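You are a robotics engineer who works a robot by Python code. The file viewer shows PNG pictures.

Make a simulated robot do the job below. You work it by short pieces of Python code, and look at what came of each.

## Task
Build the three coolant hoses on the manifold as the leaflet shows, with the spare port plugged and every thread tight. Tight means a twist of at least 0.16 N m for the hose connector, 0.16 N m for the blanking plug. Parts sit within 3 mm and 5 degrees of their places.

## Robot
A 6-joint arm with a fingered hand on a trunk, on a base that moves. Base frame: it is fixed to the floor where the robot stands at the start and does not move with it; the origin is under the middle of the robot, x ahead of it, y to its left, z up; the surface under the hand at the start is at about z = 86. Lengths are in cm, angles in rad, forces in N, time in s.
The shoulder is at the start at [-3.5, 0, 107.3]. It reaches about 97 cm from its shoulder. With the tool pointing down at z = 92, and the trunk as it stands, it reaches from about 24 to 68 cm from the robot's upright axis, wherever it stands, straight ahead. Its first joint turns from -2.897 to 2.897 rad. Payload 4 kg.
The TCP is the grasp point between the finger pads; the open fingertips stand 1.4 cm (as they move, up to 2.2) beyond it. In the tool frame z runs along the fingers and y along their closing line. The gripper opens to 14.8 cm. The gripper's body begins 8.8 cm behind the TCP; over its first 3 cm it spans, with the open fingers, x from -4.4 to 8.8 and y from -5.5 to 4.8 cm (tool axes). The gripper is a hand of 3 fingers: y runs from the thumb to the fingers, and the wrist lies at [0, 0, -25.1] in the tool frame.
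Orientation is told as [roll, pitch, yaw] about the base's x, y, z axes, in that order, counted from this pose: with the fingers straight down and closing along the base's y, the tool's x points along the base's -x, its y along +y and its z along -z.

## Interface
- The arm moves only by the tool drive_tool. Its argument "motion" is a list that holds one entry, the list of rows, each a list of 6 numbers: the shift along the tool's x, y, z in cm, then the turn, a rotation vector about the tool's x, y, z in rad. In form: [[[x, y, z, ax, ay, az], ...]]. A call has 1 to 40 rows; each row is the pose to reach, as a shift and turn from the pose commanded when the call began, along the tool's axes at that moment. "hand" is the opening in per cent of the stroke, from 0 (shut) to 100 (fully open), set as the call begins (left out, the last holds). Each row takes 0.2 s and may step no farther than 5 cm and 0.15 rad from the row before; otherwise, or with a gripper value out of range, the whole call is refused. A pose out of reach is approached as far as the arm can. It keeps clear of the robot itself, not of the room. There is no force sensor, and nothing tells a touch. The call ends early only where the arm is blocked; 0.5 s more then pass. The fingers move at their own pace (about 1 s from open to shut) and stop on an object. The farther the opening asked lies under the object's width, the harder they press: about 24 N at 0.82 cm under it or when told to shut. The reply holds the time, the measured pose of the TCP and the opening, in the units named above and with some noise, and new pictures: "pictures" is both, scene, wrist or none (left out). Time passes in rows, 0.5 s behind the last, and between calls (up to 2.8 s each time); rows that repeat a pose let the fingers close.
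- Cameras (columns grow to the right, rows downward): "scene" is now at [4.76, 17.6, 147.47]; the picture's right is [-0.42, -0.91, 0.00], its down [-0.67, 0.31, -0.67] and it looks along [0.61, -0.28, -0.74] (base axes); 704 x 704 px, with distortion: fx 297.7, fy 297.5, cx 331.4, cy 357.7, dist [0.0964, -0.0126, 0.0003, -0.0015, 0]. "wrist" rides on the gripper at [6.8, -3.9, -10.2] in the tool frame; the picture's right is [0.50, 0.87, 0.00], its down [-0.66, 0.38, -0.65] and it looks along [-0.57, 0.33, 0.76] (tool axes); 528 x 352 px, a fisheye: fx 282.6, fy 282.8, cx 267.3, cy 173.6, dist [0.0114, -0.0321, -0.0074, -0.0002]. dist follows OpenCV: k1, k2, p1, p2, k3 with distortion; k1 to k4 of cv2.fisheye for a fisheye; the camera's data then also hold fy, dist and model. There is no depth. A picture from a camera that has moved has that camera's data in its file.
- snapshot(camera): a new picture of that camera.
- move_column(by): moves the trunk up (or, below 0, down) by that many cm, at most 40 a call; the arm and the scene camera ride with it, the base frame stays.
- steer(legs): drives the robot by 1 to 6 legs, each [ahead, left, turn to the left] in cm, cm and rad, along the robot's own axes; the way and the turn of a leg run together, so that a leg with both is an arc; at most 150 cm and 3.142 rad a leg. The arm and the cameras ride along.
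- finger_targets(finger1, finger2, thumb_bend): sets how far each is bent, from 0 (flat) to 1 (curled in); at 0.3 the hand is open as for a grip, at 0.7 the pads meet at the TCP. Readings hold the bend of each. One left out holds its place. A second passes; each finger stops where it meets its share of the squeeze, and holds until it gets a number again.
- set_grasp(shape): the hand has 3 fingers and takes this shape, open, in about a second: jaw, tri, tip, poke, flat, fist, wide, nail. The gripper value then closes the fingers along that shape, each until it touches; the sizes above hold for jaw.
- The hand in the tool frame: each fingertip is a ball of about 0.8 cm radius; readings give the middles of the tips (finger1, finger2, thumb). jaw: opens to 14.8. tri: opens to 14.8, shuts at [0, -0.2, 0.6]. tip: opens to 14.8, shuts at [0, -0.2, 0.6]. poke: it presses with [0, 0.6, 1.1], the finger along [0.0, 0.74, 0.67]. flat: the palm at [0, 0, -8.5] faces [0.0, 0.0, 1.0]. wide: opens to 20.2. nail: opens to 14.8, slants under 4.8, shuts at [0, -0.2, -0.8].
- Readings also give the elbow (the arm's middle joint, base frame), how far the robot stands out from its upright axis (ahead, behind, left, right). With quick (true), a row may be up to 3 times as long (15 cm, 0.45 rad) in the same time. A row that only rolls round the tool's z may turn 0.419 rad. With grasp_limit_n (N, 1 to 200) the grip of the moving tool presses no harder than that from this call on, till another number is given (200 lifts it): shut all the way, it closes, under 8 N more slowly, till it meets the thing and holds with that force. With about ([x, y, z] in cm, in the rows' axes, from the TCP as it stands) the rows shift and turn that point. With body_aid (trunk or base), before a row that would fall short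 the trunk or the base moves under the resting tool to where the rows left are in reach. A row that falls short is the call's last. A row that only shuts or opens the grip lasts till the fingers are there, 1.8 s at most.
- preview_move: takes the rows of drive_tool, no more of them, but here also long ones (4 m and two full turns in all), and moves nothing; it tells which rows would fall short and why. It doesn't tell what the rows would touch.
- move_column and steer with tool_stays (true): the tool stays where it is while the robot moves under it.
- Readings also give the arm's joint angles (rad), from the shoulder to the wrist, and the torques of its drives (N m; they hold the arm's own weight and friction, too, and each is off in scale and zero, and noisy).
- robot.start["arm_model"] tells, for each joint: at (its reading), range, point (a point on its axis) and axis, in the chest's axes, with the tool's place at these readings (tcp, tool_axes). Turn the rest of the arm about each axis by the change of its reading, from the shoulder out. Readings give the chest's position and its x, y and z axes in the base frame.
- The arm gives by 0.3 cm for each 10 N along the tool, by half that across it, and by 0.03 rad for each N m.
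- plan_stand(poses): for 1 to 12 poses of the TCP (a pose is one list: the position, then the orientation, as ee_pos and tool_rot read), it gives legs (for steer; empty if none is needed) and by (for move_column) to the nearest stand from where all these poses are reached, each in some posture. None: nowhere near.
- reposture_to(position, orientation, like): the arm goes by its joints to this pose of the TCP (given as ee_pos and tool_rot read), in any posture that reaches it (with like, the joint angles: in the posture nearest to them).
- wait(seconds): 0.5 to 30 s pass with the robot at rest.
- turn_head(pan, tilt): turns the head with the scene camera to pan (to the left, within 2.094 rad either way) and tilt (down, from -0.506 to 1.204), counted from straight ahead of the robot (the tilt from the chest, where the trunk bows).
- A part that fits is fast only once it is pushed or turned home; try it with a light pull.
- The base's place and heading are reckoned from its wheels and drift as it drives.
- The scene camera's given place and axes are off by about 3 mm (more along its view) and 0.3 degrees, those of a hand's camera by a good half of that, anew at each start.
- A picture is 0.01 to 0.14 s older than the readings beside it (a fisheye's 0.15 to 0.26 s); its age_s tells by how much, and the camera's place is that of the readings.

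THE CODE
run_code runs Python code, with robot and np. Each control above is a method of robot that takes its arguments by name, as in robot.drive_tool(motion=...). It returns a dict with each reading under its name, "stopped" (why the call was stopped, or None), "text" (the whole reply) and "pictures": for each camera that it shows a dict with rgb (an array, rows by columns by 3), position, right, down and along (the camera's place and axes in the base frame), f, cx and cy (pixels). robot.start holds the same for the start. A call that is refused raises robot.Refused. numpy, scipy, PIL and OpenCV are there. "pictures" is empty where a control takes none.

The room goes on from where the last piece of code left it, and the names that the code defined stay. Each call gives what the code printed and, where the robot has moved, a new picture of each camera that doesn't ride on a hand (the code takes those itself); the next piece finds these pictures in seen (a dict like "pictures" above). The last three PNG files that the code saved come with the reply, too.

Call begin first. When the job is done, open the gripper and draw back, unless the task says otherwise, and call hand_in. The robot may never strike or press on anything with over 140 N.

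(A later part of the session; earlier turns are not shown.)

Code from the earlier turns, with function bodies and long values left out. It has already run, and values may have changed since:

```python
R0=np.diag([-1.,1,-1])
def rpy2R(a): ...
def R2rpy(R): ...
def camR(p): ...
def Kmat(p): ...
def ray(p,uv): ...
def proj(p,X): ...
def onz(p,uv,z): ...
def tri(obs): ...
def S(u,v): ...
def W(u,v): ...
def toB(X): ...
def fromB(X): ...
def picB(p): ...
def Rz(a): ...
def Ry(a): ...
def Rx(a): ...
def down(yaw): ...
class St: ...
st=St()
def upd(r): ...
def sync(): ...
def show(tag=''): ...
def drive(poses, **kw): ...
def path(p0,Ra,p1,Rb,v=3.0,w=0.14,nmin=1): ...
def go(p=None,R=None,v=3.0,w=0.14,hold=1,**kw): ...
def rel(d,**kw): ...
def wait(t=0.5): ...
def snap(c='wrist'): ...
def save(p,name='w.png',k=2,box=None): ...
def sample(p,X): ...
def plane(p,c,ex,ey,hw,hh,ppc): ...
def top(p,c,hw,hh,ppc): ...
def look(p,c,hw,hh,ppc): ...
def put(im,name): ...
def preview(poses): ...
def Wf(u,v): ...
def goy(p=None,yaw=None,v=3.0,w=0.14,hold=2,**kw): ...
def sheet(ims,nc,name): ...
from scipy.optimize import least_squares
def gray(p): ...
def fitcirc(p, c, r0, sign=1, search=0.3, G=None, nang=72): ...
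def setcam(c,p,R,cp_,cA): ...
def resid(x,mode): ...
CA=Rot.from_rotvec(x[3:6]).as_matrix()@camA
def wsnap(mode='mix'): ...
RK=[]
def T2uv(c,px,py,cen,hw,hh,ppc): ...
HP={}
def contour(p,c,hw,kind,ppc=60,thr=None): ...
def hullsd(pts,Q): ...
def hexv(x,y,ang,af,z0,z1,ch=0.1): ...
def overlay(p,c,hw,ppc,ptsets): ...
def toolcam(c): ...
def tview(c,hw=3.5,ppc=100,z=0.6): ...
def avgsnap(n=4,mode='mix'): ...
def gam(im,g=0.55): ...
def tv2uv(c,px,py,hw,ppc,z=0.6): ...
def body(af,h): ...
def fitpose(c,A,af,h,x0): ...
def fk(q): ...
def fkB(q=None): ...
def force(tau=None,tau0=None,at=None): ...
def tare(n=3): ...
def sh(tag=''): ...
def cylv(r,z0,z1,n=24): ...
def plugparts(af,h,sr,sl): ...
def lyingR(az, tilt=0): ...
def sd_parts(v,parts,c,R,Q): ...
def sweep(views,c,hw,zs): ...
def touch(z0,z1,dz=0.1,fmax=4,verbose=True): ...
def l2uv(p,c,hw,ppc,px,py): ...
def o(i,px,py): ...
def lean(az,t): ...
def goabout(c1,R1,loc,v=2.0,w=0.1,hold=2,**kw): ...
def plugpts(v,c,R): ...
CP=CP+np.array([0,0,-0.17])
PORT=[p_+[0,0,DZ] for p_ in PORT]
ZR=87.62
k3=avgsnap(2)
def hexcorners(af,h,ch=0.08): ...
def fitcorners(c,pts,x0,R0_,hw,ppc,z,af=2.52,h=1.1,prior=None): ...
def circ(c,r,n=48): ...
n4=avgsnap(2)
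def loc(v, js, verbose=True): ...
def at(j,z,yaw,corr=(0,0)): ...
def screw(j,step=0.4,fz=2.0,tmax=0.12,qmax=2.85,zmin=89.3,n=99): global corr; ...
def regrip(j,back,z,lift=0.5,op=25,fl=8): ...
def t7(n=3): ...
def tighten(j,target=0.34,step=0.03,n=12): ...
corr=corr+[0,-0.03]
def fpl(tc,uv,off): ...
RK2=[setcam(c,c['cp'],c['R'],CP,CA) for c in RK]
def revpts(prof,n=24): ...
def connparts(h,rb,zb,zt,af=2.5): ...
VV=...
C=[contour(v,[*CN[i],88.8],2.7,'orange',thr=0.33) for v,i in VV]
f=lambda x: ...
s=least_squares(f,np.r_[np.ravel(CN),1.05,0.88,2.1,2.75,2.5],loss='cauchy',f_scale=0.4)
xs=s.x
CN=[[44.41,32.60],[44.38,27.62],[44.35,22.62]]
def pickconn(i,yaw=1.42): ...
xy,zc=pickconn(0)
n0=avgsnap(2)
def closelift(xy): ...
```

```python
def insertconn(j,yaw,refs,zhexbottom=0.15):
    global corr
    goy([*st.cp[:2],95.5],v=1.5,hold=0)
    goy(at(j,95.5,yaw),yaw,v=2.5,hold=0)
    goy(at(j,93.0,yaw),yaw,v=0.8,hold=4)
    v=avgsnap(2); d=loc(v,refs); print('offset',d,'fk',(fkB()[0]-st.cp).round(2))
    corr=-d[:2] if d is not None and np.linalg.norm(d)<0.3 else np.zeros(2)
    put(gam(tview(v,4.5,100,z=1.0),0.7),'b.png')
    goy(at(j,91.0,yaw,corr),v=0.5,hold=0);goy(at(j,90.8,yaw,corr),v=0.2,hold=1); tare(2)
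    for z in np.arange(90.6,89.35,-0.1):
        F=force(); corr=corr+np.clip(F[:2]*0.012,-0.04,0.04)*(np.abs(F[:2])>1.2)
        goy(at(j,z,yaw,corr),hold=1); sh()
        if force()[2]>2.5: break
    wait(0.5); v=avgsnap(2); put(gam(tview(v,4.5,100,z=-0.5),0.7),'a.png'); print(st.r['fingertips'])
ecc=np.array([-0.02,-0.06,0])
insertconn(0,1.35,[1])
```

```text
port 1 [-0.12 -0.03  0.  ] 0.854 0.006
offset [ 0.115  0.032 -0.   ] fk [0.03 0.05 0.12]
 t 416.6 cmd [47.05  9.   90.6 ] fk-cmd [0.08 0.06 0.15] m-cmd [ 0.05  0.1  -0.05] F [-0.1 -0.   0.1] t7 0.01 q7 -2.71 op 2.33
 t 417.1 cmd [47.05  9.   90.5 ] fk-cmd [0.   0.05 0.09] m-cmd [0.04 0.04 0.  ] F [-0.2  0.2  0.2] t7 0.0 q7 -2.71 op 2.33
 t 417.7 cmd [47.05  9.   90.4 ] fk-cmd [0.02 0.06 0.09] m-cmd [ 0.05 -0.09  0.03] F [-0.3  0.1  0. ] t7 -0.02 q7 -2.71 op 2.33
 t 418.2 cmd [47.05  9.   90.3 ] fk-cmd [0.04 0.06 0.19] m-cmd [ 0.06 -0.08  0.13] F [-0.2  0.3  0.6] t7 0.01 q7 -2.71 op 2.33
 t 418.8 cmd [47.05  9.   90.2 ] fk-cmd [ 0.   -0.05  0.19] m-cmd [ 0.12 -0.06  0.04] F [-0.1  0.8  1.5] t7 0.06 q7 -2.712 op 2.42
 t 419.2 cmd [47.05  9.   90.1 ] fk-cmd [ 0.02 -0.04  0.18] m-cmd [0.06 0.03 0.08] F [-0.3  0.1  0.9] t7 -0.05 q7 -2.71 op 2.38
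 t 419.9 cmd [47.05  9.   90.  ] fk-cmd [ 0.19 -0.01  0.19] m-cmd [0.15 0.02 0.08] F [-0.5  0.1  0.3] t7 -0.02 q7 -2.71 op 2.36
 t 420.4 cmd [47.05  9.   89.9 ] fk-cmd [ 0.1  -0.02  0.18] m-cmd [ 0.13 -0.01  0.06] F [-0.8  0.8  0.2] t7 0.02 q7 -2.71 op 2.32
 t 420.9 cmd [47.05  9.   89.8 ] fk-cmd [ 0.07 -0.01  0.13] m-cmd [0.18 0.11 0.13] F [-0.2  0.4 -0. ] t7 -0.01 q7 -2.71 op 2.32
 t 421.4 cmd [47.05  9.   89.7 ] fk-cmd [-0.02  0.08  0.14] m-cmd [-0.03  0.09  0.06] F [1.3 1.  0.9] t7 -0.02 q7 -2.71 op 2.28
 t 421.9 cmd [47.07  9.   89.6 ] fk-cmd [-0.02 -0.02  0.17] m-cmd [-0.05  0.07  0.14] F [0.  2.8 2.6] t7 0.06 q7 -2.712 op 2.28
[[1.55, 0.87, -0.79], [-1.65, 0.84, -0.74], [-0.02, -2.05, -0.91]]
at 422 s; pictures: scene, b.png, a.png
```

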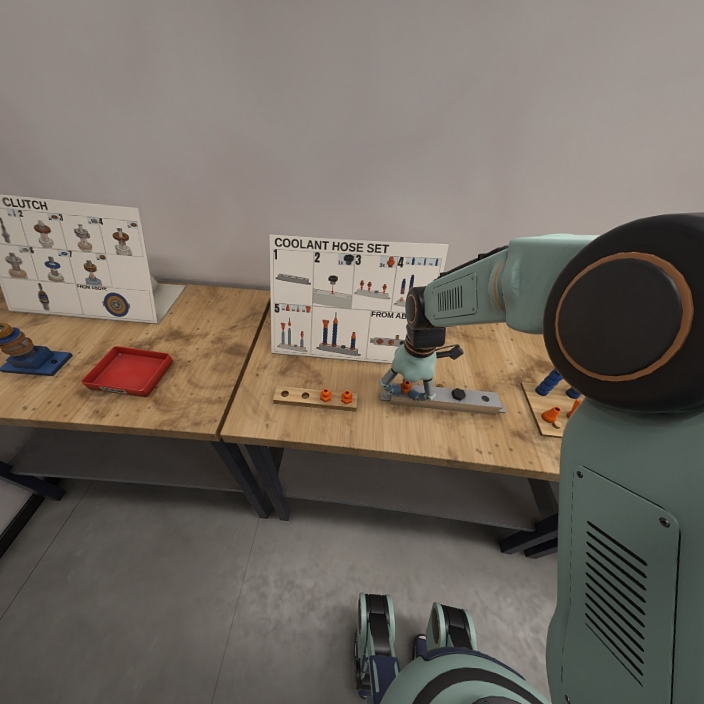

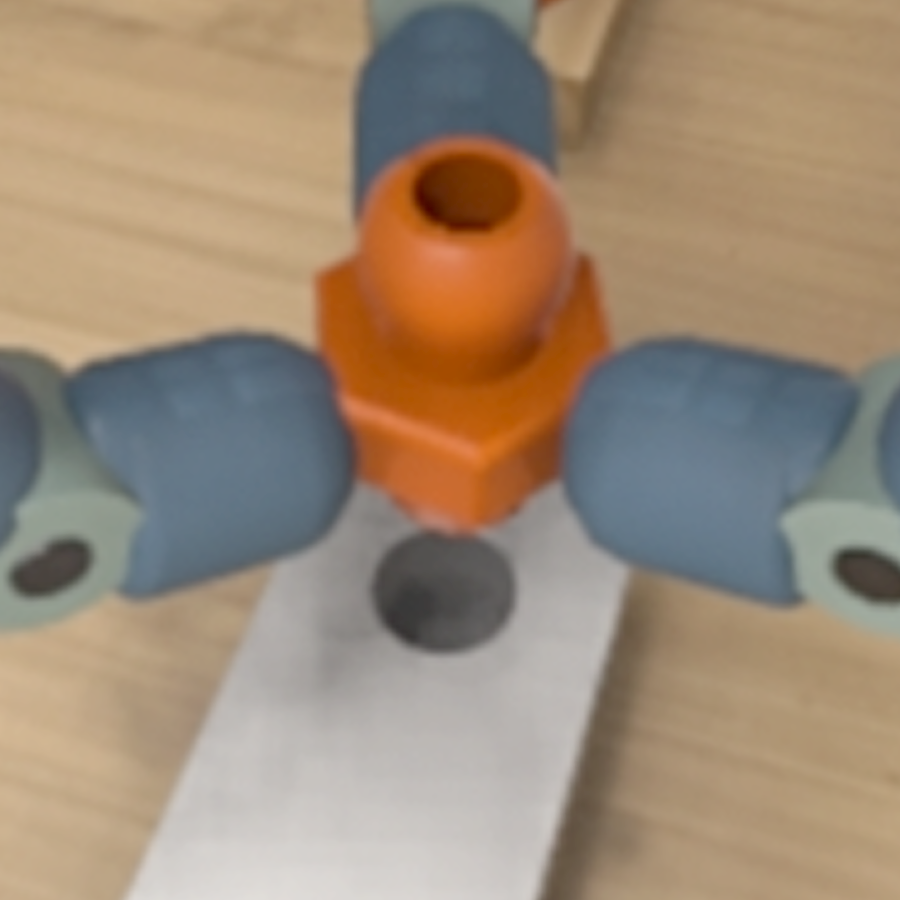

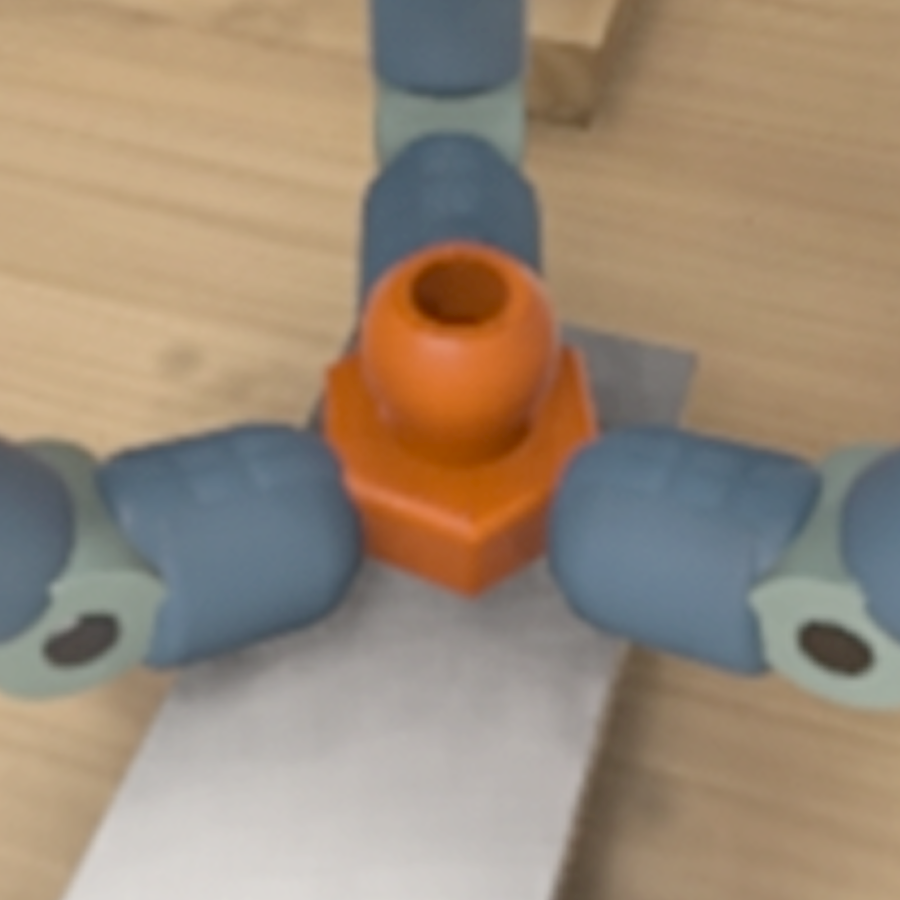

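```python
print(screw(0,step=0.42,zmin=89.3,fz=1.5))
wait(0.5); v=avgsnap(2); put(gam(tview(v,4.5,100,z=-0.5),0.7),'a.png'); print(st.r['fingertips'])
```

```text
yaw 0.93 q7 -2.28 z 89.61 fkz 89.83 corr [-0.1  -0.01] F [-0.   1.5  3.2] t7 0.05 op 2.33
yaw 0.51 q7 -1.87 z 89.63 fkz 89.82 corr [-0.1  0. ] F [0.9 1.  0.9] t7 0.04 op 2.33
yaw 0.09 q7 -1.44 z 89.63 fkz 89.82 corr [-0.1   0.01] F [1.  2.8 0. ] t7 -0.03 op 2.35
yaw -0.33 q7 -1.03 z 89.60 fkz 89.79 corr [-0.09  0.03] F [2.8 3.  0.1] t7 0.05 op 2.36
yaw -0.75 q7 -0.61 z 89.58 fkz 89.84 corr [-0.07  0.06] F [ 3.4  1.1 -0.2] t7 0.03 op 2.33
yaw -1.17 q7 -0.18 z 89.56 fkz 89.75 corr [-0.04  0.07] F [ 3.7 -0.1  1. ] t7 -0.02 op 2.35
yaw -1.59 q7 0.23 z 89.55 fkz 89.68 corr [-0.01  0.07] F [ 1.3 -0.6  0.5] t7 0.01 op 2.35
yaw -2.01 q7 0.65 z 89.54 fkz 89.75 corr [-0.    0.07] F [ 2.9 -2.4  0.5] t7 0.0 op 2.35
yaw -2.43 q7 1.05 z 89.52 fkz 89.66 corr [0.02 0.05] F [ 0.2 -1.  -0.2] t7 0.02 op 2.35
yaw -2.85 q7 1.48 z 89.50 fkz 89.62 corr [0.02 0.05] F [ 0.1 -3.2  1.6] t7 0.08 op 2.37
yaw -3.27 q7 1.90 z 89.50 fkz 89.73 corr [0.02 0.02] F [-1.8 -3.6  2.5] t7 0.04 op 2.37
yaw -3.69 q7 2.32 z 89.51 fkz 89.78 corr [ 0.01 -0.01] F [-0.6 -0.6  0. ] t7 0.03 op 2.33
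yaw -4.11 q7 2.75 z 89.49 fkz 89.67 corr [ 0.01 -0.01] F [-1.2  0.2  3. ] t7 0.01 op 2.36
yaw -4.21 q7 2.84 z 89.51 fkz 89.68 corr [-0.   -0.01] F [-0.6  0.6  1.2] t7 0.04 op 2.28
range
[[1.57, 0.91, -0.8], [-1.53, 0.93, -0.84], [-0.01, -2.03, -0.9]]
at 436 s; pictures: scene, a.png
```

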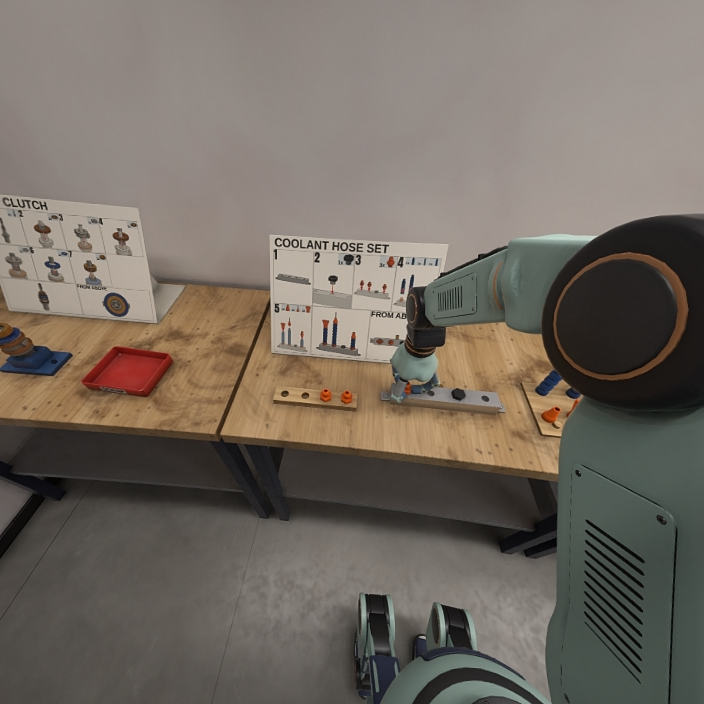

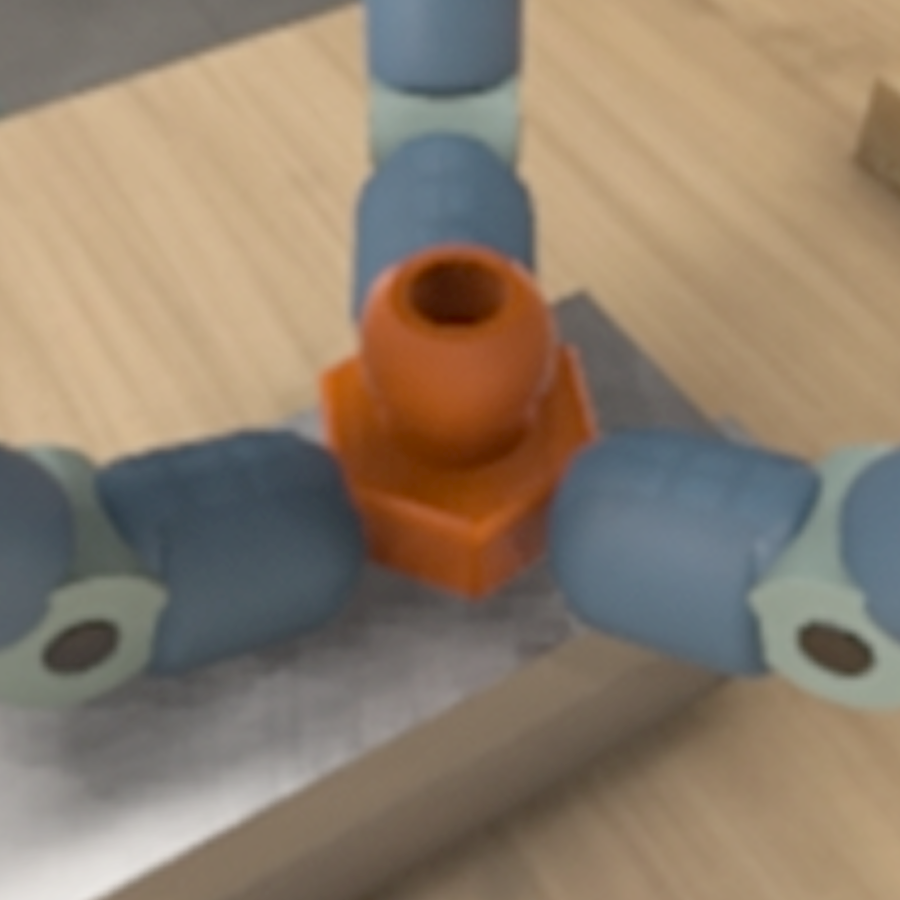

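```python
def tojaw(j,yaw,op=24):
    goy(hand=25,hold=3)
    goy([*st.cp[:2],96.5],v=1.0,hold=0)
    upd(robot.set_grasp(shape='jaw'))
    goy(None,yaw,w=0.4,hold=0,hand=op)
    goy(at(j,94,yaw,corr),hold=3)
ecc=np.array([0.0,-0.03,0]); corr=np.array([-0.02,0.03])
tojaw(0,st.yaw+0.15+5*np.pi/3)
o_=touch(91.3,90.6,fmax=2.5); ZJ=o_[-1][0]+o_[-1][1]*0.03; print('contact z',ZJ)
goy(at(0,ZJ+0.2,st.yaw,corr),hold=2); tare(2)
goy(hand=0,grasp_limit_n=8,hold=6); sh(); print(st.r['fingertips'])
v=avgsnap(2); put(gam(tview(v,4.5,100,z=0.6),0.7),'a.png')
```

```text
91.2 [-0.2  0.3 -0. ] 91.29 91.13
   91.1 [-0.2 -0.1  0.6] 91.13 91.05
   91.0 [-0.1  0.1 -0.8] 91.14 91.0
   90.9 [-0.4  0.3  0.8] 90.98 90.93
   90.8 [ 0.4  0.4 -0.8] 90.97 90.91
   90.7 [0.2 0.2 1.7] 90.98 90.9
   90.6 [-0.7  0.6  8.7] 90.95 90.9
contact z 90.85993721881098
 t 454.8 cmd [47.18  9.08 91.06] fk-cmd [ 0.04 -0.01  0.06] m-cmd [0.16 0.05 0.02] F [ 1.8 -0.1  0.2] t7 -0.05 q7 -2.534 op 2.14
[[1.65, 1.05, 0.6], [-1.61, 1.01, 0.54], [-0.02, -1.94, 0.66]]
at 455 s; pictures: scene, a.png
```

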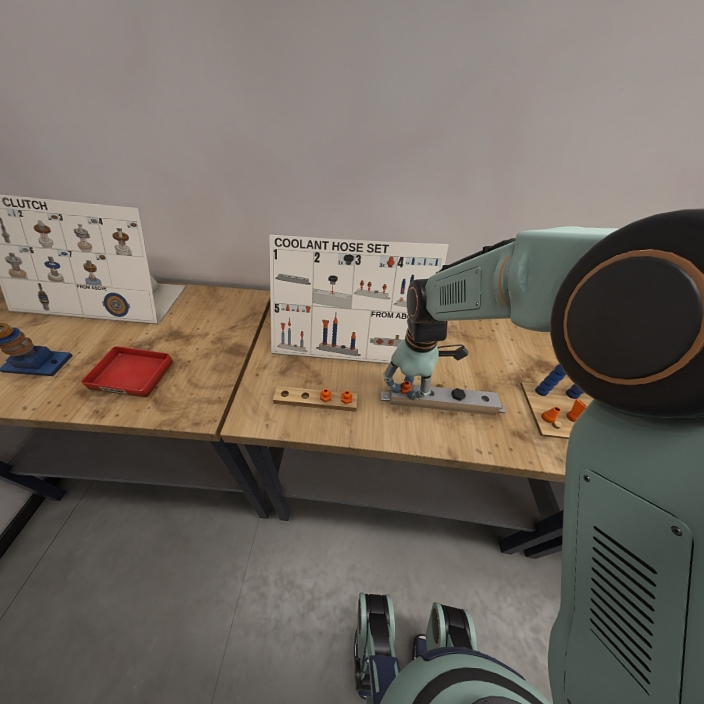

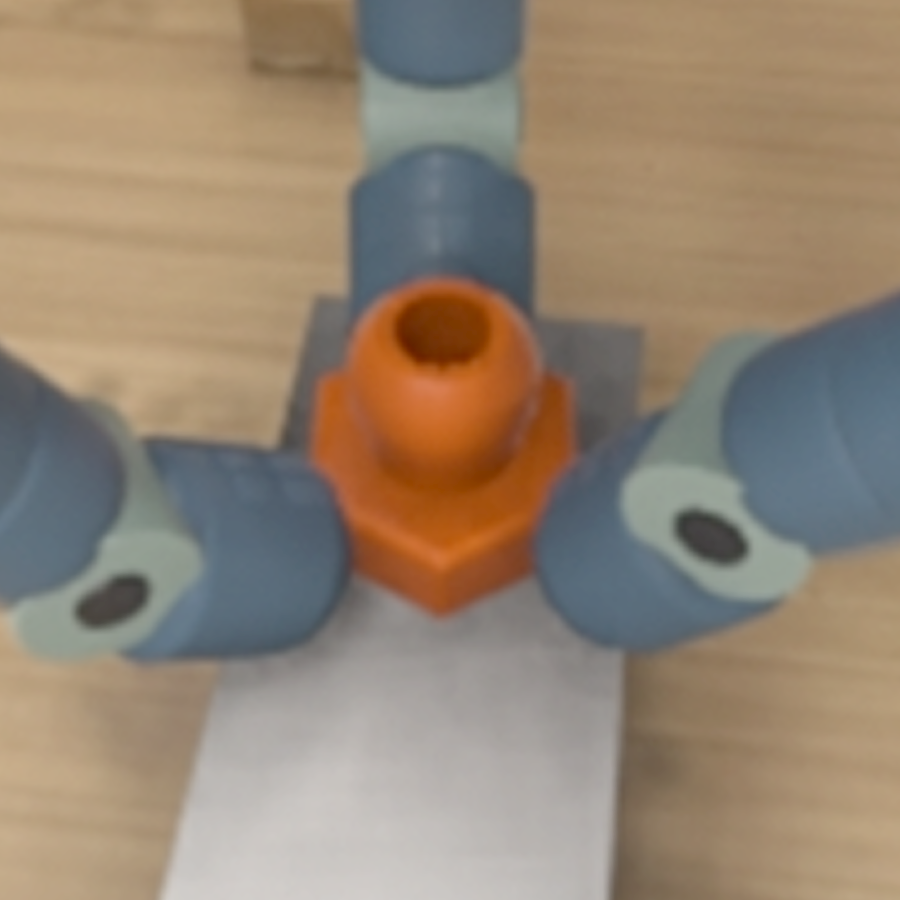

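```python
print(screw(0,step=0.42,zmin=90.9,fz=1.0))
regrip(0,5*np.pi/3,90.92,lift=0.5,op=23,fl=12)
print(screw(0,step=0.28,zmin=90.88,fz=0.5))
wait(0.5); v=avgsnap(2); put(gam(tview(v,4.5,100,z=0.6),0.7),'a.png'); print(st.r['fingertips'])
```

```text
yaw 0.75 q7 -2.12 z 91.05 fkz 91.18 corr [-0.01  0.03] F [ 1.6 -0.4 -0.5] t7 -0.01 op 2.13
yaw 0.33 q7 -1.69 z 91.03 fkz 91.19 corr [0.01 0.03] F [ 2.5 -0.5  0. ] t7 0.01 op 2.18
yaw -0.09 q7 -1.28 z 91.01 fkz 91.10 corr [0.03 0.03] F [ 1.  -3.2  0.2] t7 0.06 op 2.19
yaw -0.51 q7 -0.86 z 91.00 fkz 91.10 corr [0.03 0.  ] F [-1.5 -2.2 -0.6] t7 -0.02 op 2.12
yaw -0.93 q7 -0.44 z 90.97 fkz 91.13 corr [ 0.02 -0.01] F [-0.2 -3.4 -0.3] t7 0.05 op 2.13
yaw -1.35 q7 -0.03 z 90.95 fkz 91.09 corr [ 0.02 -0.04] F [-1.7 -0.9 -1. ] t7 0.02 op 2.17
yaw -1.77 q7 0.40 z 90.92 fkz 91.15 corr [ 0.   -0.04] F [-3.3 -1.2 -0.9] t7 0.04 op 2.04
yaw -2.19 q7 0.82 z 90.90 fkz 91.10 corr [-0.03 -0.05] F [-3.1 -0.9 -0.6] t7 0.02 op 2.03
yaw -2.61 q7 1.24 z 90.90 fkz 91.06 corr [-0.05 -0.05] F [-2.2  2.7  1.3] t7 -0.02 op 2.03
yaw -3.03 q7 1.66 z 90.90 fkz 91.05 corr [-0.07 -0.03] F [-1.7  2.5 -0.3] t7 0.01 op 2.03
yaw -3.45 q7 2.08 z 90.90 fkz 91.03 corr [-0.08 -0.01] F [ 0.4  2.9 -0.4] t7 0.01 op 2.03
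yaw -3.87 q7 2.50 z 90.90 fkz 91.12 corr [-0.08  0.02] F [ 0.3  2.9 -0.9] t7 0.02 op 2.09
yaw -4.22 q7 2.85 z 90.90 fkz 91.05 corr [-0.08  0.04] F [2.5 0.7 0.2] t7 0.09 op 2.12
range
regrip t 478.5 cmd [47.14  9.09 90.92] fk-cmd [ 0.03 -0.02  0.11] m-cmd [-0.02 -0.05  0.08] F [2.7 0.1 0.4] t7 0.01 q7 -2.384 op 2.07
[[1.61, 0.87, 0.6], [-1.58, 0.99, 0.58], [-0.05, -1.77, 0.62]]
yaw 0.74 q7 -2.10 z 90.92 fkz 91.04 corr [-0.04  0.04] F [ 0.4 -0.  -0.1] t7 0.03 op 2.07
yaw 0.46 q7 -1.82 z 90.91 fkz 91.04 corr [-0.04  0.04] F [0.2 0.3 0.2] t7 -0.02 op 2.06
yaw 0.18 q7 -1.54 z 90.91 fkz 91.04 corr [-0.04  0.04] F [-0.1 -0.3 -2.8] t7 0.01 op 2.07
yaw -0.10 q7 -1.26 z 90.88 fkz 91.03 corr [-0.04  0.04] F [ 1.7 -0.6 -3.5] t7 0.05 op 2.07
yaw -0.38 q7 -0.98 z 90.88 fkz 91.02 corr [-0.03  0.04] F [ 0.6 -1.4 -2.9] t7 -0.03 op 2.07
yaw -0.66 q7 -0.69 z 90.88 fkz 90.97 corr [-0.03  0.03] F [-0.4 -0.7 -3.1] t7 -0.03 op 2.07
yaw -0.94 q7 -0.41 z 90.88 fkz 91.03 corr [-0.03  0.03] F [ 0.1 -0.5 -2.9] t7 0.02 op 2.07
yaw -1.22 q7 -0.14 z 90.88 fkz 91.03 corr [-0.03  0.03] F [ 0.4 -0.5 -3.2] t7 0.01 op 2.07
yaw -1.50 q7 0.14 z 90.88 fkz 91.03 corr [-0.03  0.03] F [-0.3 -0.7 -3. ] t7 0.03 op 2.07
yaw -1.78 q7 0.42 z 90.88 fkz 91.02 corr [-0.03  0.03] F [-0.5 -0.8 -2.4] t7 0.01 op 2.07
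yaw -2.06 q7 0.70 z 90.88 fkz 91.05 corr [-0.03  0.03] F [-0.8 -0.6 -3.1] t7 0.05 op 2.07
yaw -2.34 q7 0.97 z 90.88 fkz 90.97 corr [-0.03  0.03] F [-0.2 -0.7 -2.9] t7 0.03 op 2.07
yaw -2.62 q7 1.25 z 90.88 fkz 91.04 corr [-0.03  0.03] F [-1.  -0.6 -3.4] t7 0.04 op 2.07
yaw -2.90 q7 1.54 z 90.88 fkz 91.02 corr [-0.03  0.03] F [-0.4 -0.  -3.4] t7 0.04 op 2.07
yaw -3.18 q7 1.82 z 90.88 fkz 91.02 corr [-0.03  0.03] F [-0.5 -0.1 -2.6] t7 0.06 op 2.07
yaw -3.46 q7 2.10 z 90.88 fkz 91.02 corr [-0.03  0.03] F [ 0.1 -0.2 -3.2] t7 0.02 op 2.01
yaw -3.74 q7 2.37 z 90.88 fkz 91.02 corr [-0.03  0.03] F [ 1.9 -0.4 -3.1] t7 0.03 op 2.03
yaw -4.02 q7 2.66 z 90.88 fkz 91.04 corr [-0.02  0.03] F [-0.6  0.2 -3. ] t7 0.05 op 1.98
yaw -4.21 q7 2.84 z 90.88 fkz 90.96 corr [-0.02  0.03] F [ 1.  -0.2 -2.1] t7 0.0 op 1.97
range
[[1.58, 0.95, 0.64], [-1.6, 0.95, 0.64], [-0.05, -1.77, 0.62]]
at 495 s; pictures: scene, a.png
```

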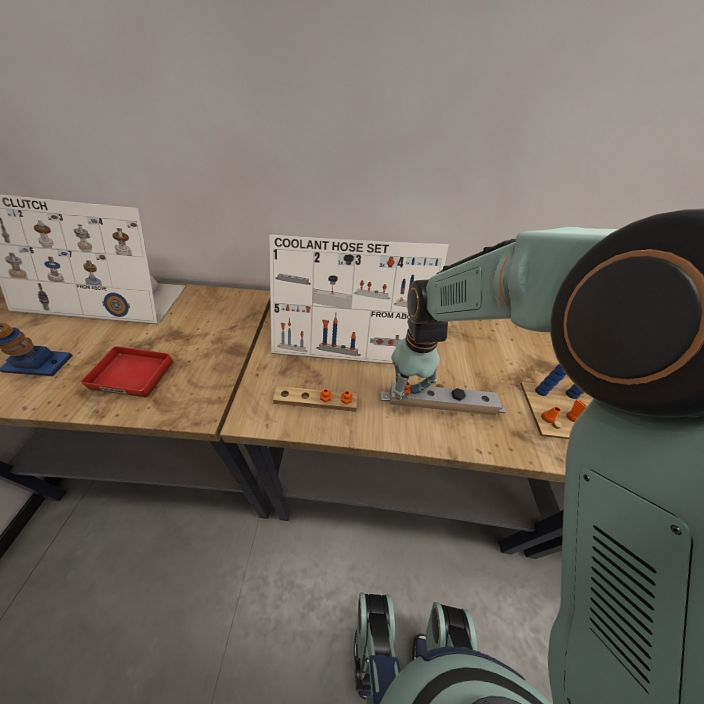

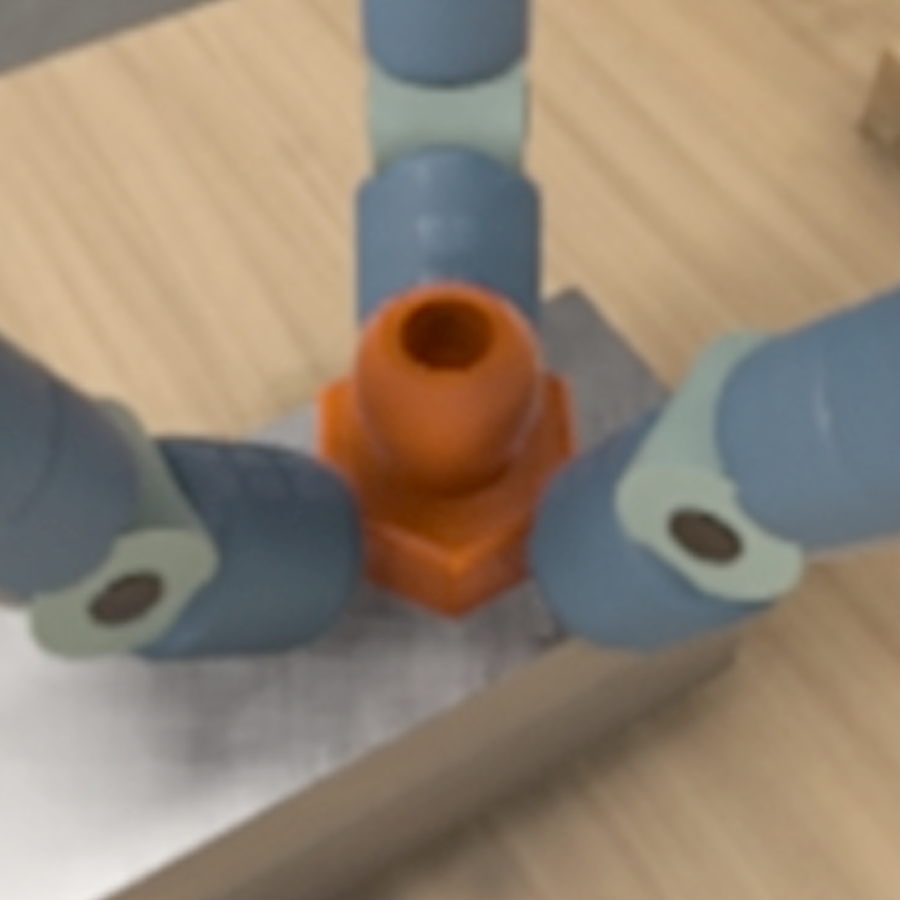

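```python
regrip(0,5*np.pi/3,90.88,lift=0.5,op=23,fl=14)
print(screw(0,step=0.2,zmin=90.85,fz=0.5))
wait(0.5); v=avgsnap(2); put(gam(tview(v,4.5,100,z=0.6),0.7),'a.png'); print(st.r['fingertips'])
```

```text
regrip t 505.1 cmd [47.19  9.08 90.88] fk-cmd [ 0.01 -0.03  0.06] m-cmd [-0.06 -0.02  0.07] F [ 0.4 -1.1 -0.8] t7 0.05 q7 -2.396 op 2.24
[[1.62, 0.9, 0.5], [-1.6, 0.86, 0.65], [0.06, -1.75, 0.56]]
yaw 0.82 q7 -2.19 z 90.86 fkz 90.94 corr [-0.02  0.02] F [ 0.  -0.2 -1.1] t7 0.06 op 2.23
yaw 0.62 q7 -1.98 z 90.85 fkz 90.99 corr [-0.02  0.02] F [ 0.1 -3.2 -3.1] t7 0.03 op 2.29
yaw 0.42 q7 -1.78 z 90.85 fkz 90.99 corr [-0.02 -0.01] F [ 0.2 -3.6 -3.6] t7 0.07 op 2.29
yaw 0.22 q7 -1.60 z 90.85 fkz 90.97 corr [-0.02 -0.04] F [ 1.4 -2.7 -6.9] t7 0.07 op 2.24
yaw 0.02 q7 -1.39 z 90.85 fkz 90.97 corr [-0.01 -0.06] F [-0.4 -0.7 -6.9] t7 0.03 op 2.23
yaw -0.18 q7 -1.20 z 90.85 fkz 91.03 corr [-0.01 -0.06] F [-0.8 -0.6 -7.2] t7 -0.03 op 2.22
yaw -0.38 q7 -0.99 z 90.85 fkz 90.94 corr [-0.01 -0.06] F [-1.6 -2.  -4.2] t7 0.0 op 2.22
yaw -0.58 q7 -0.79 z 90.85 fkz 91.04 corr [-0.02 -0.07] F [-1.2 -0.6 -6.8] t7 0.05 op 2.19
yaw -0.78 q7 -0.58 z 90.85 fkz 90.99 corr [-0.03 -0.07] F [-1.2 -0.3 -5.2] t7 0.01 op 2.18
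yaw -0.98 q7 -0.38 z 90.85 fkz 90.99 corr [-0.04 -0.07] F [-1.4 -0.2 -3.6] t7 0.04 op 2.18
yaw -1.18 q7 -0.18 z 90.85 fkz 90.99 corr [-0.05 -0.07] F [-1.1 -0.1 -4. ] t7 0.07 op 2.18
yaw -1.38 q7 0.02 z 90.85 fkz 90.97 corr [-0.06 -0.07] F [-2.3  2.1 -6.5] t7 0.09 op 2.17
yaw -1.58 q7 0.21 z 90.85 fkz 90.93 corr [-0.08 -0.06] F [-1.7 -0.1 -4.3] t7 0.15 op 2.19
torque
[[1.69, 0.81, 0.55], [-1.43, 1.22, 0.64], [-0.02, -1.75, 0.54]]
at 516 s; pictures: scene, a.png
```

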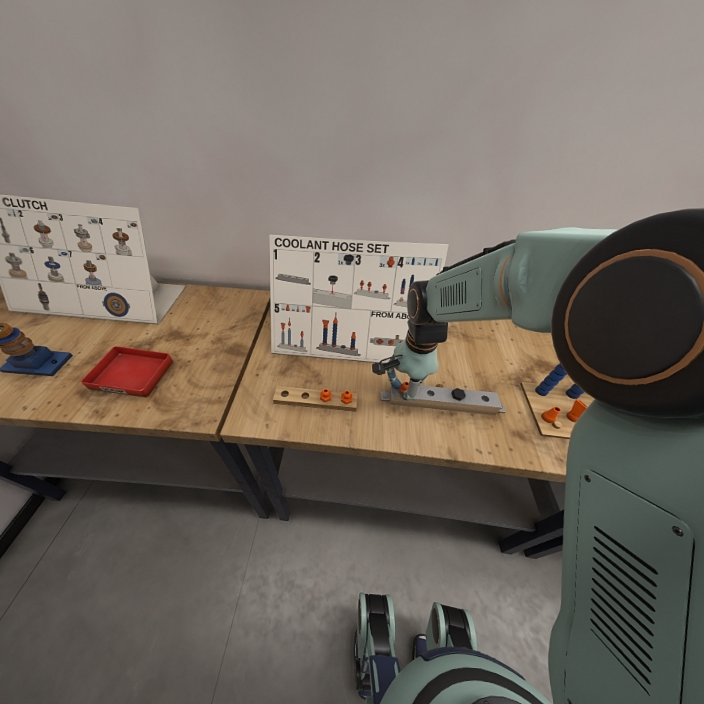

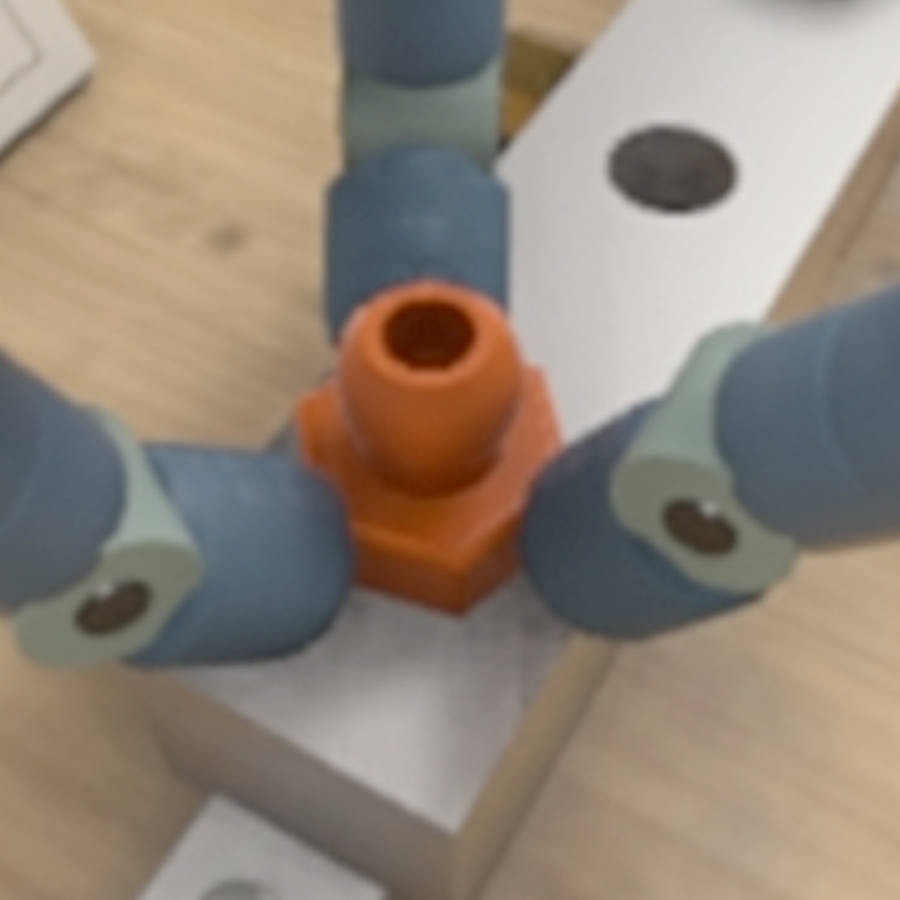

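```python
v0=v
tighten(0,target=0.28,step=0.05,n=8)
wait(0.5); v=avgsnap(2); sheet([gam(top(k,PORT[0]+[0,0,1.0],3,3,120),0.7) for k in(v0,v)],2,'a.png')
```

```text
yaw -1.627 q7 0.251 t7 0.167 F [-2.6  1.9 -4.4] op 2.14 [[1.65, 1.02, 0.59], [-1.49, 1.13, 0.62], [0.04, -1.72, 0.6]]
yaw -1.677 q7 0.300 t7 0.257 F [-1.5  2.4 -3.4] op 2.1 [[1.53, 0.97, 0.62], [-1.49, 1.13, 0.62], [-0.01, -1.76, 0.49]]
yaw -1.727 q7 0.353 t7 0.293 F [-1.2  2.2 -4.1] op 2.21 [[1.53, 0.97, 0.62], [-1.49, 1.13, 0.62], [-0.01, -1.76, 0.49]]
at 522 s; pictures: scene, a.png
```

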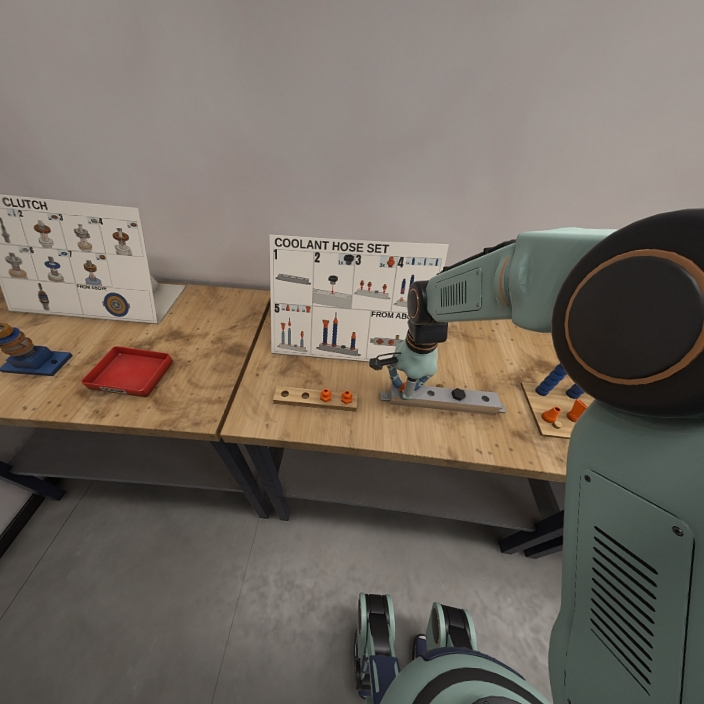

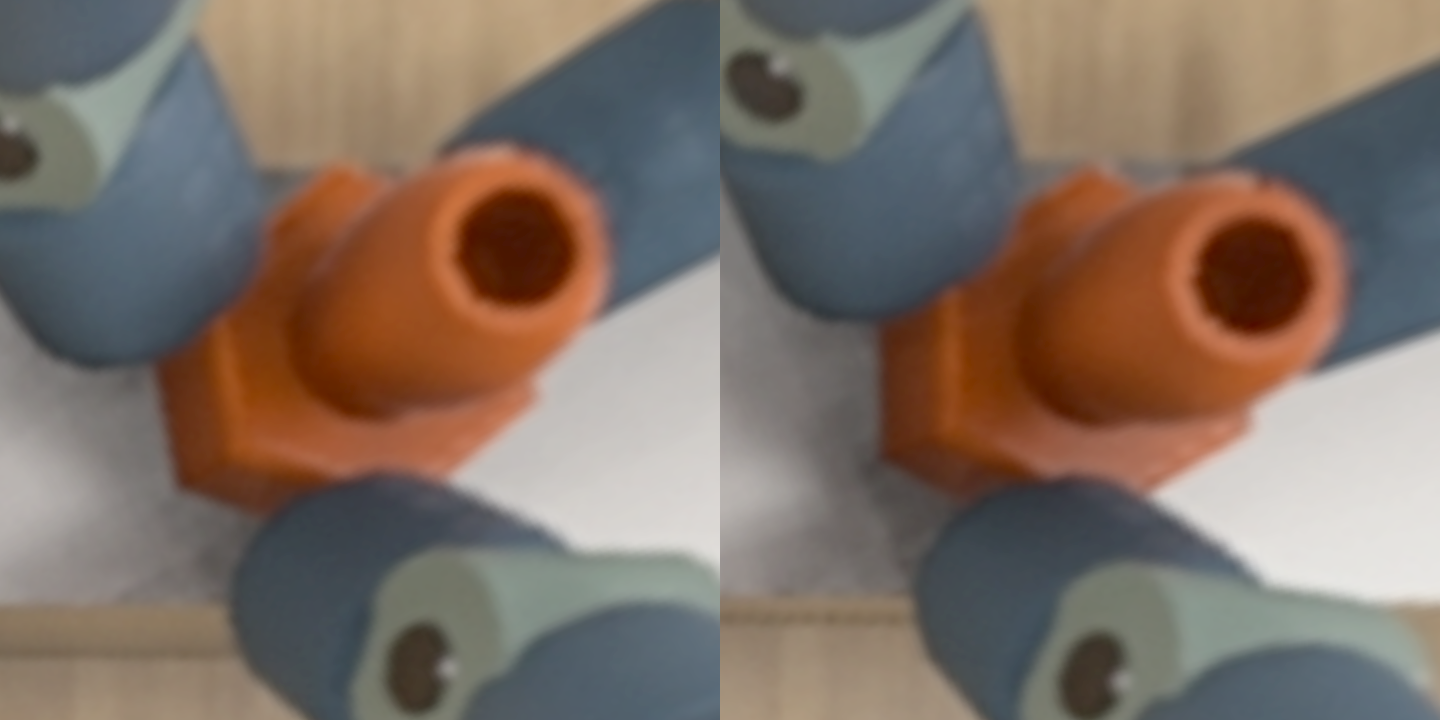

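```python
def leave_to_nail():
    goy(hand=23,hold=3); print('after release',t7(2))
    goy([*st.cp[:2],97],v=1.0,hold=0)
    upd(robot.set_grasp(shape='nail'))
leave_to_nail()
goy([46,15,97],0.0,w=0.14,hold=0,hand=26)
xy,zc=pickconn(1)
goy([*xy,zc+0.13],hold=2); sh()
o_=closelift(xy)
```

```text
after release -0.03
seen [44.375 27.603 90.39 ] 0.43268347738862994 0.010166372070466135
   88.0 [ 0.2  0.3 -0.4] 88.29 88.12
   87.9 [-0.   0.  -0.1] 88.12 88.06
   87.8 [ 0.1  0.1 -0. ] 88.01 87.91
   87.7 [-0.2  0.2  0. ] 87.9 87.79
   87.6 [0.2 0.5 0.6] 87.79 87.79
   87.5 [0.5 0.5 3.7] 87.75 87.68
contact z 87.61077814700403
 t 542.1 cmd [44.38 27.61 87.74] fk-cmd [-0.1  -0.03  0.23] m-cmd [-0.07 -0.09  0.03] F [0.7 0.3 1.6] t7 0.02 q7 -2.379 op 3.76
 t 544.1 cmd [44.38 27.61 87.74] fk-cmd [-0.16 -0.08  0.05] m-cmd [-0.06 -0.01  0.02] F [-0.1  0.  -0.5] t7 -0.01 q7 -2.377 op 2.35
[[1.59, 0.9, -0.96], [-1.54, 0.93, -0.89], [0.03, -2.1, -0.89]]
 t 545.0 cmd [44.38 27.61 88.24] fk-cmd [-0.11  0.04  0.17] m-cmd [-0.08  0.06  0.01] F [ 0.5  0.2 -0.8] t7 -0.01 q7 -2.379 op 2.35
 t 546.3 cmd [44.38 27.61 89.74] fk-cmd [-0.1   0.01  0.19] m-cmd [-0.22 -0.06  0.13] F [0.2 0.2 0. ] t7 0.0 q7 -2.381 op 2.41
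[[1.59, 0.9, -0.96], [-1.59, 0.86, -0.88], [0.03, -2.1, -0.89]]
top hole in tool [-0.   -0.08 -2.65] 0.439 0.01
top hole in tool [-0.   -0.08 -2.65] 0.441 0.01
top hole in tool [-0.01 -0.16 -2.65] 0.445 0.007
at 548 s; pictures: scene, a.png
```

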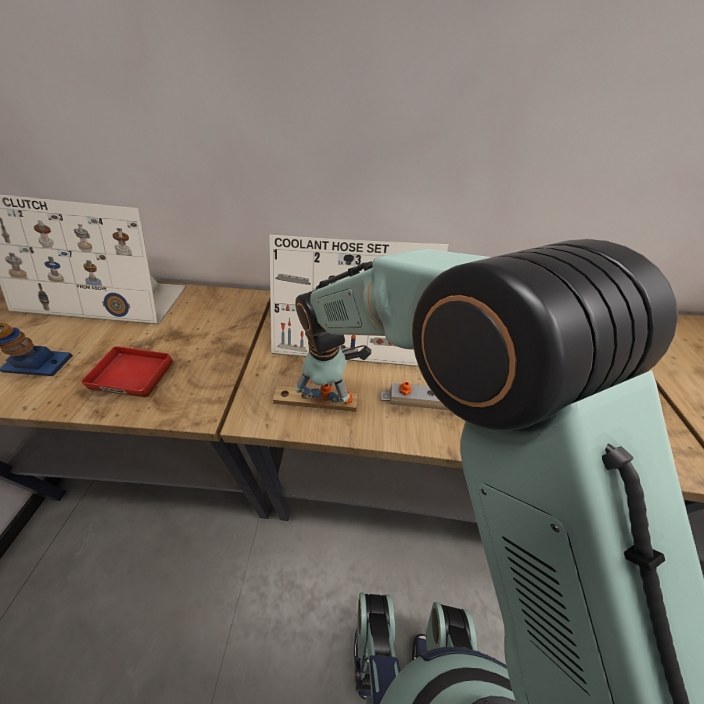

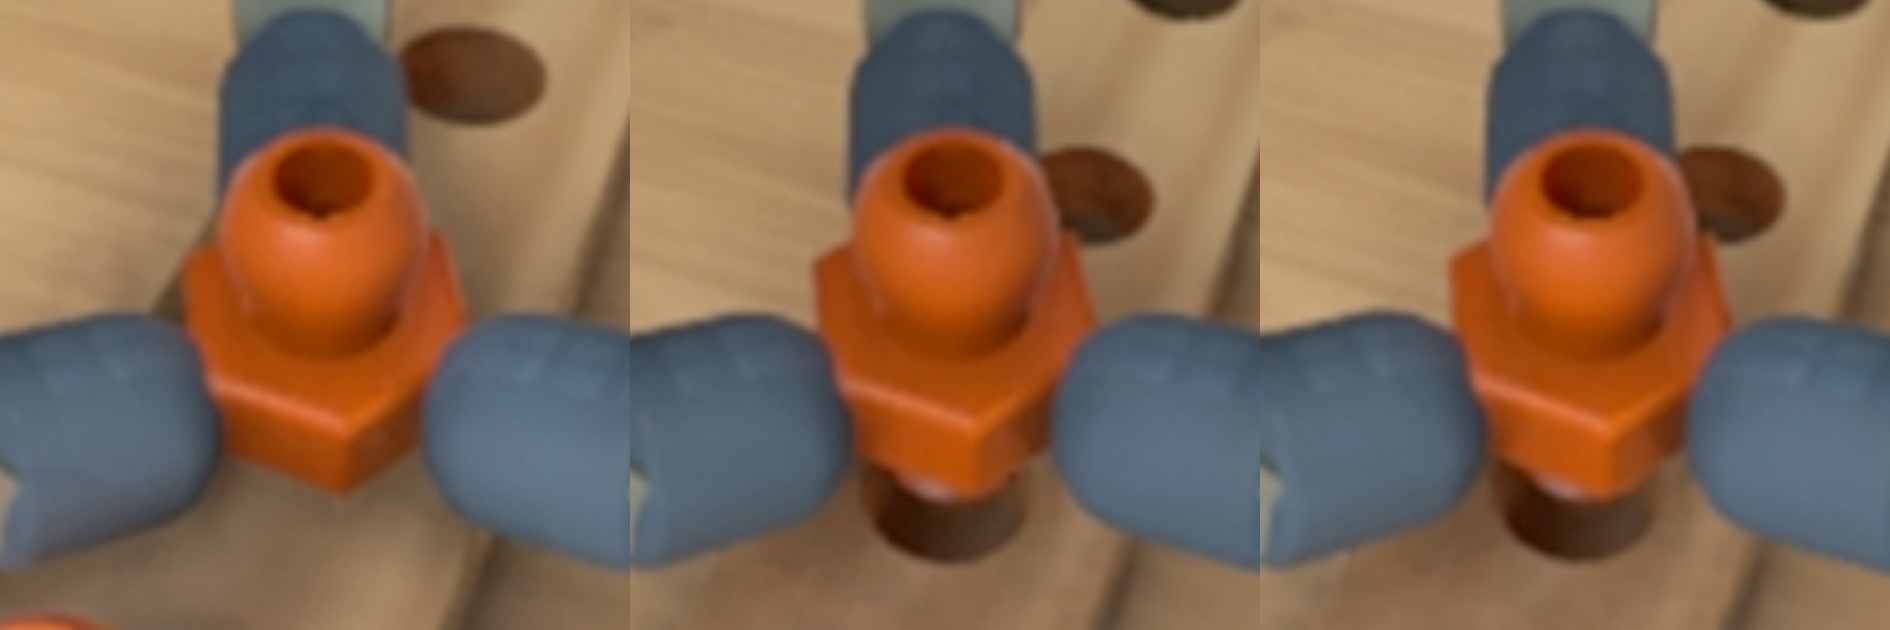

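```python
def inhand(v,zt):
    t=setcam(v,np.zeros(3),R0,CP,CA); cc,r_,e=fitcirc(t,[0,0,-zt],0.44,search=0.25); print('top hole in tool',(R0@cc).round(2),round(r_,3),round(e,3)); return R0@cc
def insertconn(j,yaw,refs,zt):
    global corr,ecc
    goy([*st.cp[:2],95.5],v=1.5,hold=0)
    goy(at(j,95.5,yaw),yaw,v=2.5,hold=0)
    goy(at(j,93.4,yaw),yaw,v=0.8,hold=4)
    v=avgsnap(2); d=loc(v,refs); print('offset',d,'fk',(fkB()[0]-st.cp).round(2))
    ecc=inhand(v,zt)*[1,1,0]+[0.02,0.01,0]
    corr=-0.7*d[:2] if d is not None and np.linalg.norm(d)<0.3 else np.zeros(2)
    put(gam(tview(v,4.5,100,z=1.0),0.7),'b.png')
    goy(at(j,91.0,yaw,corr),v=0.5,hold=0);goy(at(j,90.8,yaw,corr),v=0.2,hold=1); tare(2)
    for z in np.arange(90.6,89.35,-0.1):
        F=force(); corr=corr+np.clip(F[:2]*0.012,-0.04,0.04)*(np.abs(F[:2])>1.2)
        goy(at(j,z,yaw,corr),hold=1); sh()
        if force()[2]>2.5: break
    wait(0.5); v=avgsnap(2); put(gam(tview(v,4.5,100,z=-0.5),0.7),'a.png'); print(st.r['fingertips'])
ecc=np.array([0,-0.15,0])
insertconn(1,np.pi/6,[1],-2.65)
```

```text
port 1 [-0.08 -0.01  0.  ] 0.84 0.006
offset [ 0.076  0.01  -0.   ] fk [-0.01 -0.06  0.22]
top hole in tool [-0.01 -0.18 -2.65] 0.446 0.007
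 t 556.6 cmd [47.07  3.18 90.6 ] fk-cmd [-0.01  0.04  0.23] m-cmd [-0.04 -0.12  0.1 ] F [-0.1 -0.1  1.1] t7 -0.02 q7 -2.032 op 2.37
 t 557.1 cmd [47.07  3.18 90.5 ] fk-cmd [-0.06  0.04  0.17] m-cmd [-0.08 -0.01  0.07] F [-0.3 -0.1  1.1] t7 -0.03 q7 -2.032 op 2.35
 t 557.6 cmd [47.07  3.18 90.4 ] fk-cmd [0.07 0.05 0.23] m-cmd [0.13 0.02 0.24] F [-0.1  0.1  0.2] t7 -0.03 q7 -2.032 op 2.35
 t 558.3 cmd [47.07  3.18 90.3 ] fk-cmd [0.14 0.05 0.23] m-cmd [-0.02  0.06  0.1 ] F [ 0.   0.1 -0. ] t7 -0.03 q7 -2.032 op 2.35
 t 558.8 cmd [47.07  3.18 90.2 ] fk-cmd [-0.07  0.04  0.17] m-cmd [0.01 0.06 0.17] F [ 0.  -0.1 -0.1] t7 -0.05 q7 -2.032 op 2.37
 t 559.3 cmd [47.07  3.18 90.1 ] fk-cmd [-0.    0.05  0.16] m-cmd [ 0.17 -0.    0.14] F [0.  0.  0.2] t7 0.02 q7 -2.032 op 2.37
 t 559.8 cmd [47.07  3.18 90.  ] fk-cmd [0.01 0.05 0.21] m-cmd [ 0.03 -0.1  -0.  ] F [0.3 0.  0.6] t7 -0.02 q7 -2.032 op 2.37
 t 560.3 cmd [47.07  3.18 89.9 ] fk-cmd [-0.02 -0.06  0.19] m-cmd [-0.06 -0.06  0.03] F [-0.1 -0.1  0.6] t7 -0.02 q7 -2.032 op 2.37
 t 560.8 cmd [47.07  3.18 89.8 ] fk-cmd [0.01 0.05 0.08] m-cmd [ 0.11 -0.06  0.11] F [0.1 0.4 0.8] t7 0.0 q7 -2.032 op 2.38
 t 561.4 cmd [47.07  3.18 89.7 ] fk-cmd [0.01 0.05 0.12] m-cmd [ 0.04  0.1  -0.06] F [ 1.1 -0.1 -1.7] t7 -0.04 q7 -2.03 op 2.39
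 t 561.9 cmd [47.07  3.18 89.6 ] fk-cmd [-0.01  0.05  0.14] m-cmd [ 0.05  0.09 -0.01] F [ 0.8 -0.1  1. ] t7 -0.03 q7 -2.03 op 2.39
 t 562.4 cmd [47.07  3.18 89.5 ] fk-cmd [0.04 0.05 0.24] m-cmd [-0.03  0.04  0.22] F [ 0.3 -0.1  2.3] t7 0.01 q7 -2.03 op 2.41
 t 562.9 cmd [47.07  3.18 89.4 ] fk-cmd [0.04 0.04 0.35] m-cmd [-0.02  0.04  0.27] F [ 0.4 -0.2  4.5] t7 -0.04 q7 -2.03 op 2.43
[[1.63, 0.81, -0.92], [-1.6, 0.88, -0.96], [-0.01, -2.09, -0.96]]
at 563 s; pictures: scene, b.png, a.png
```

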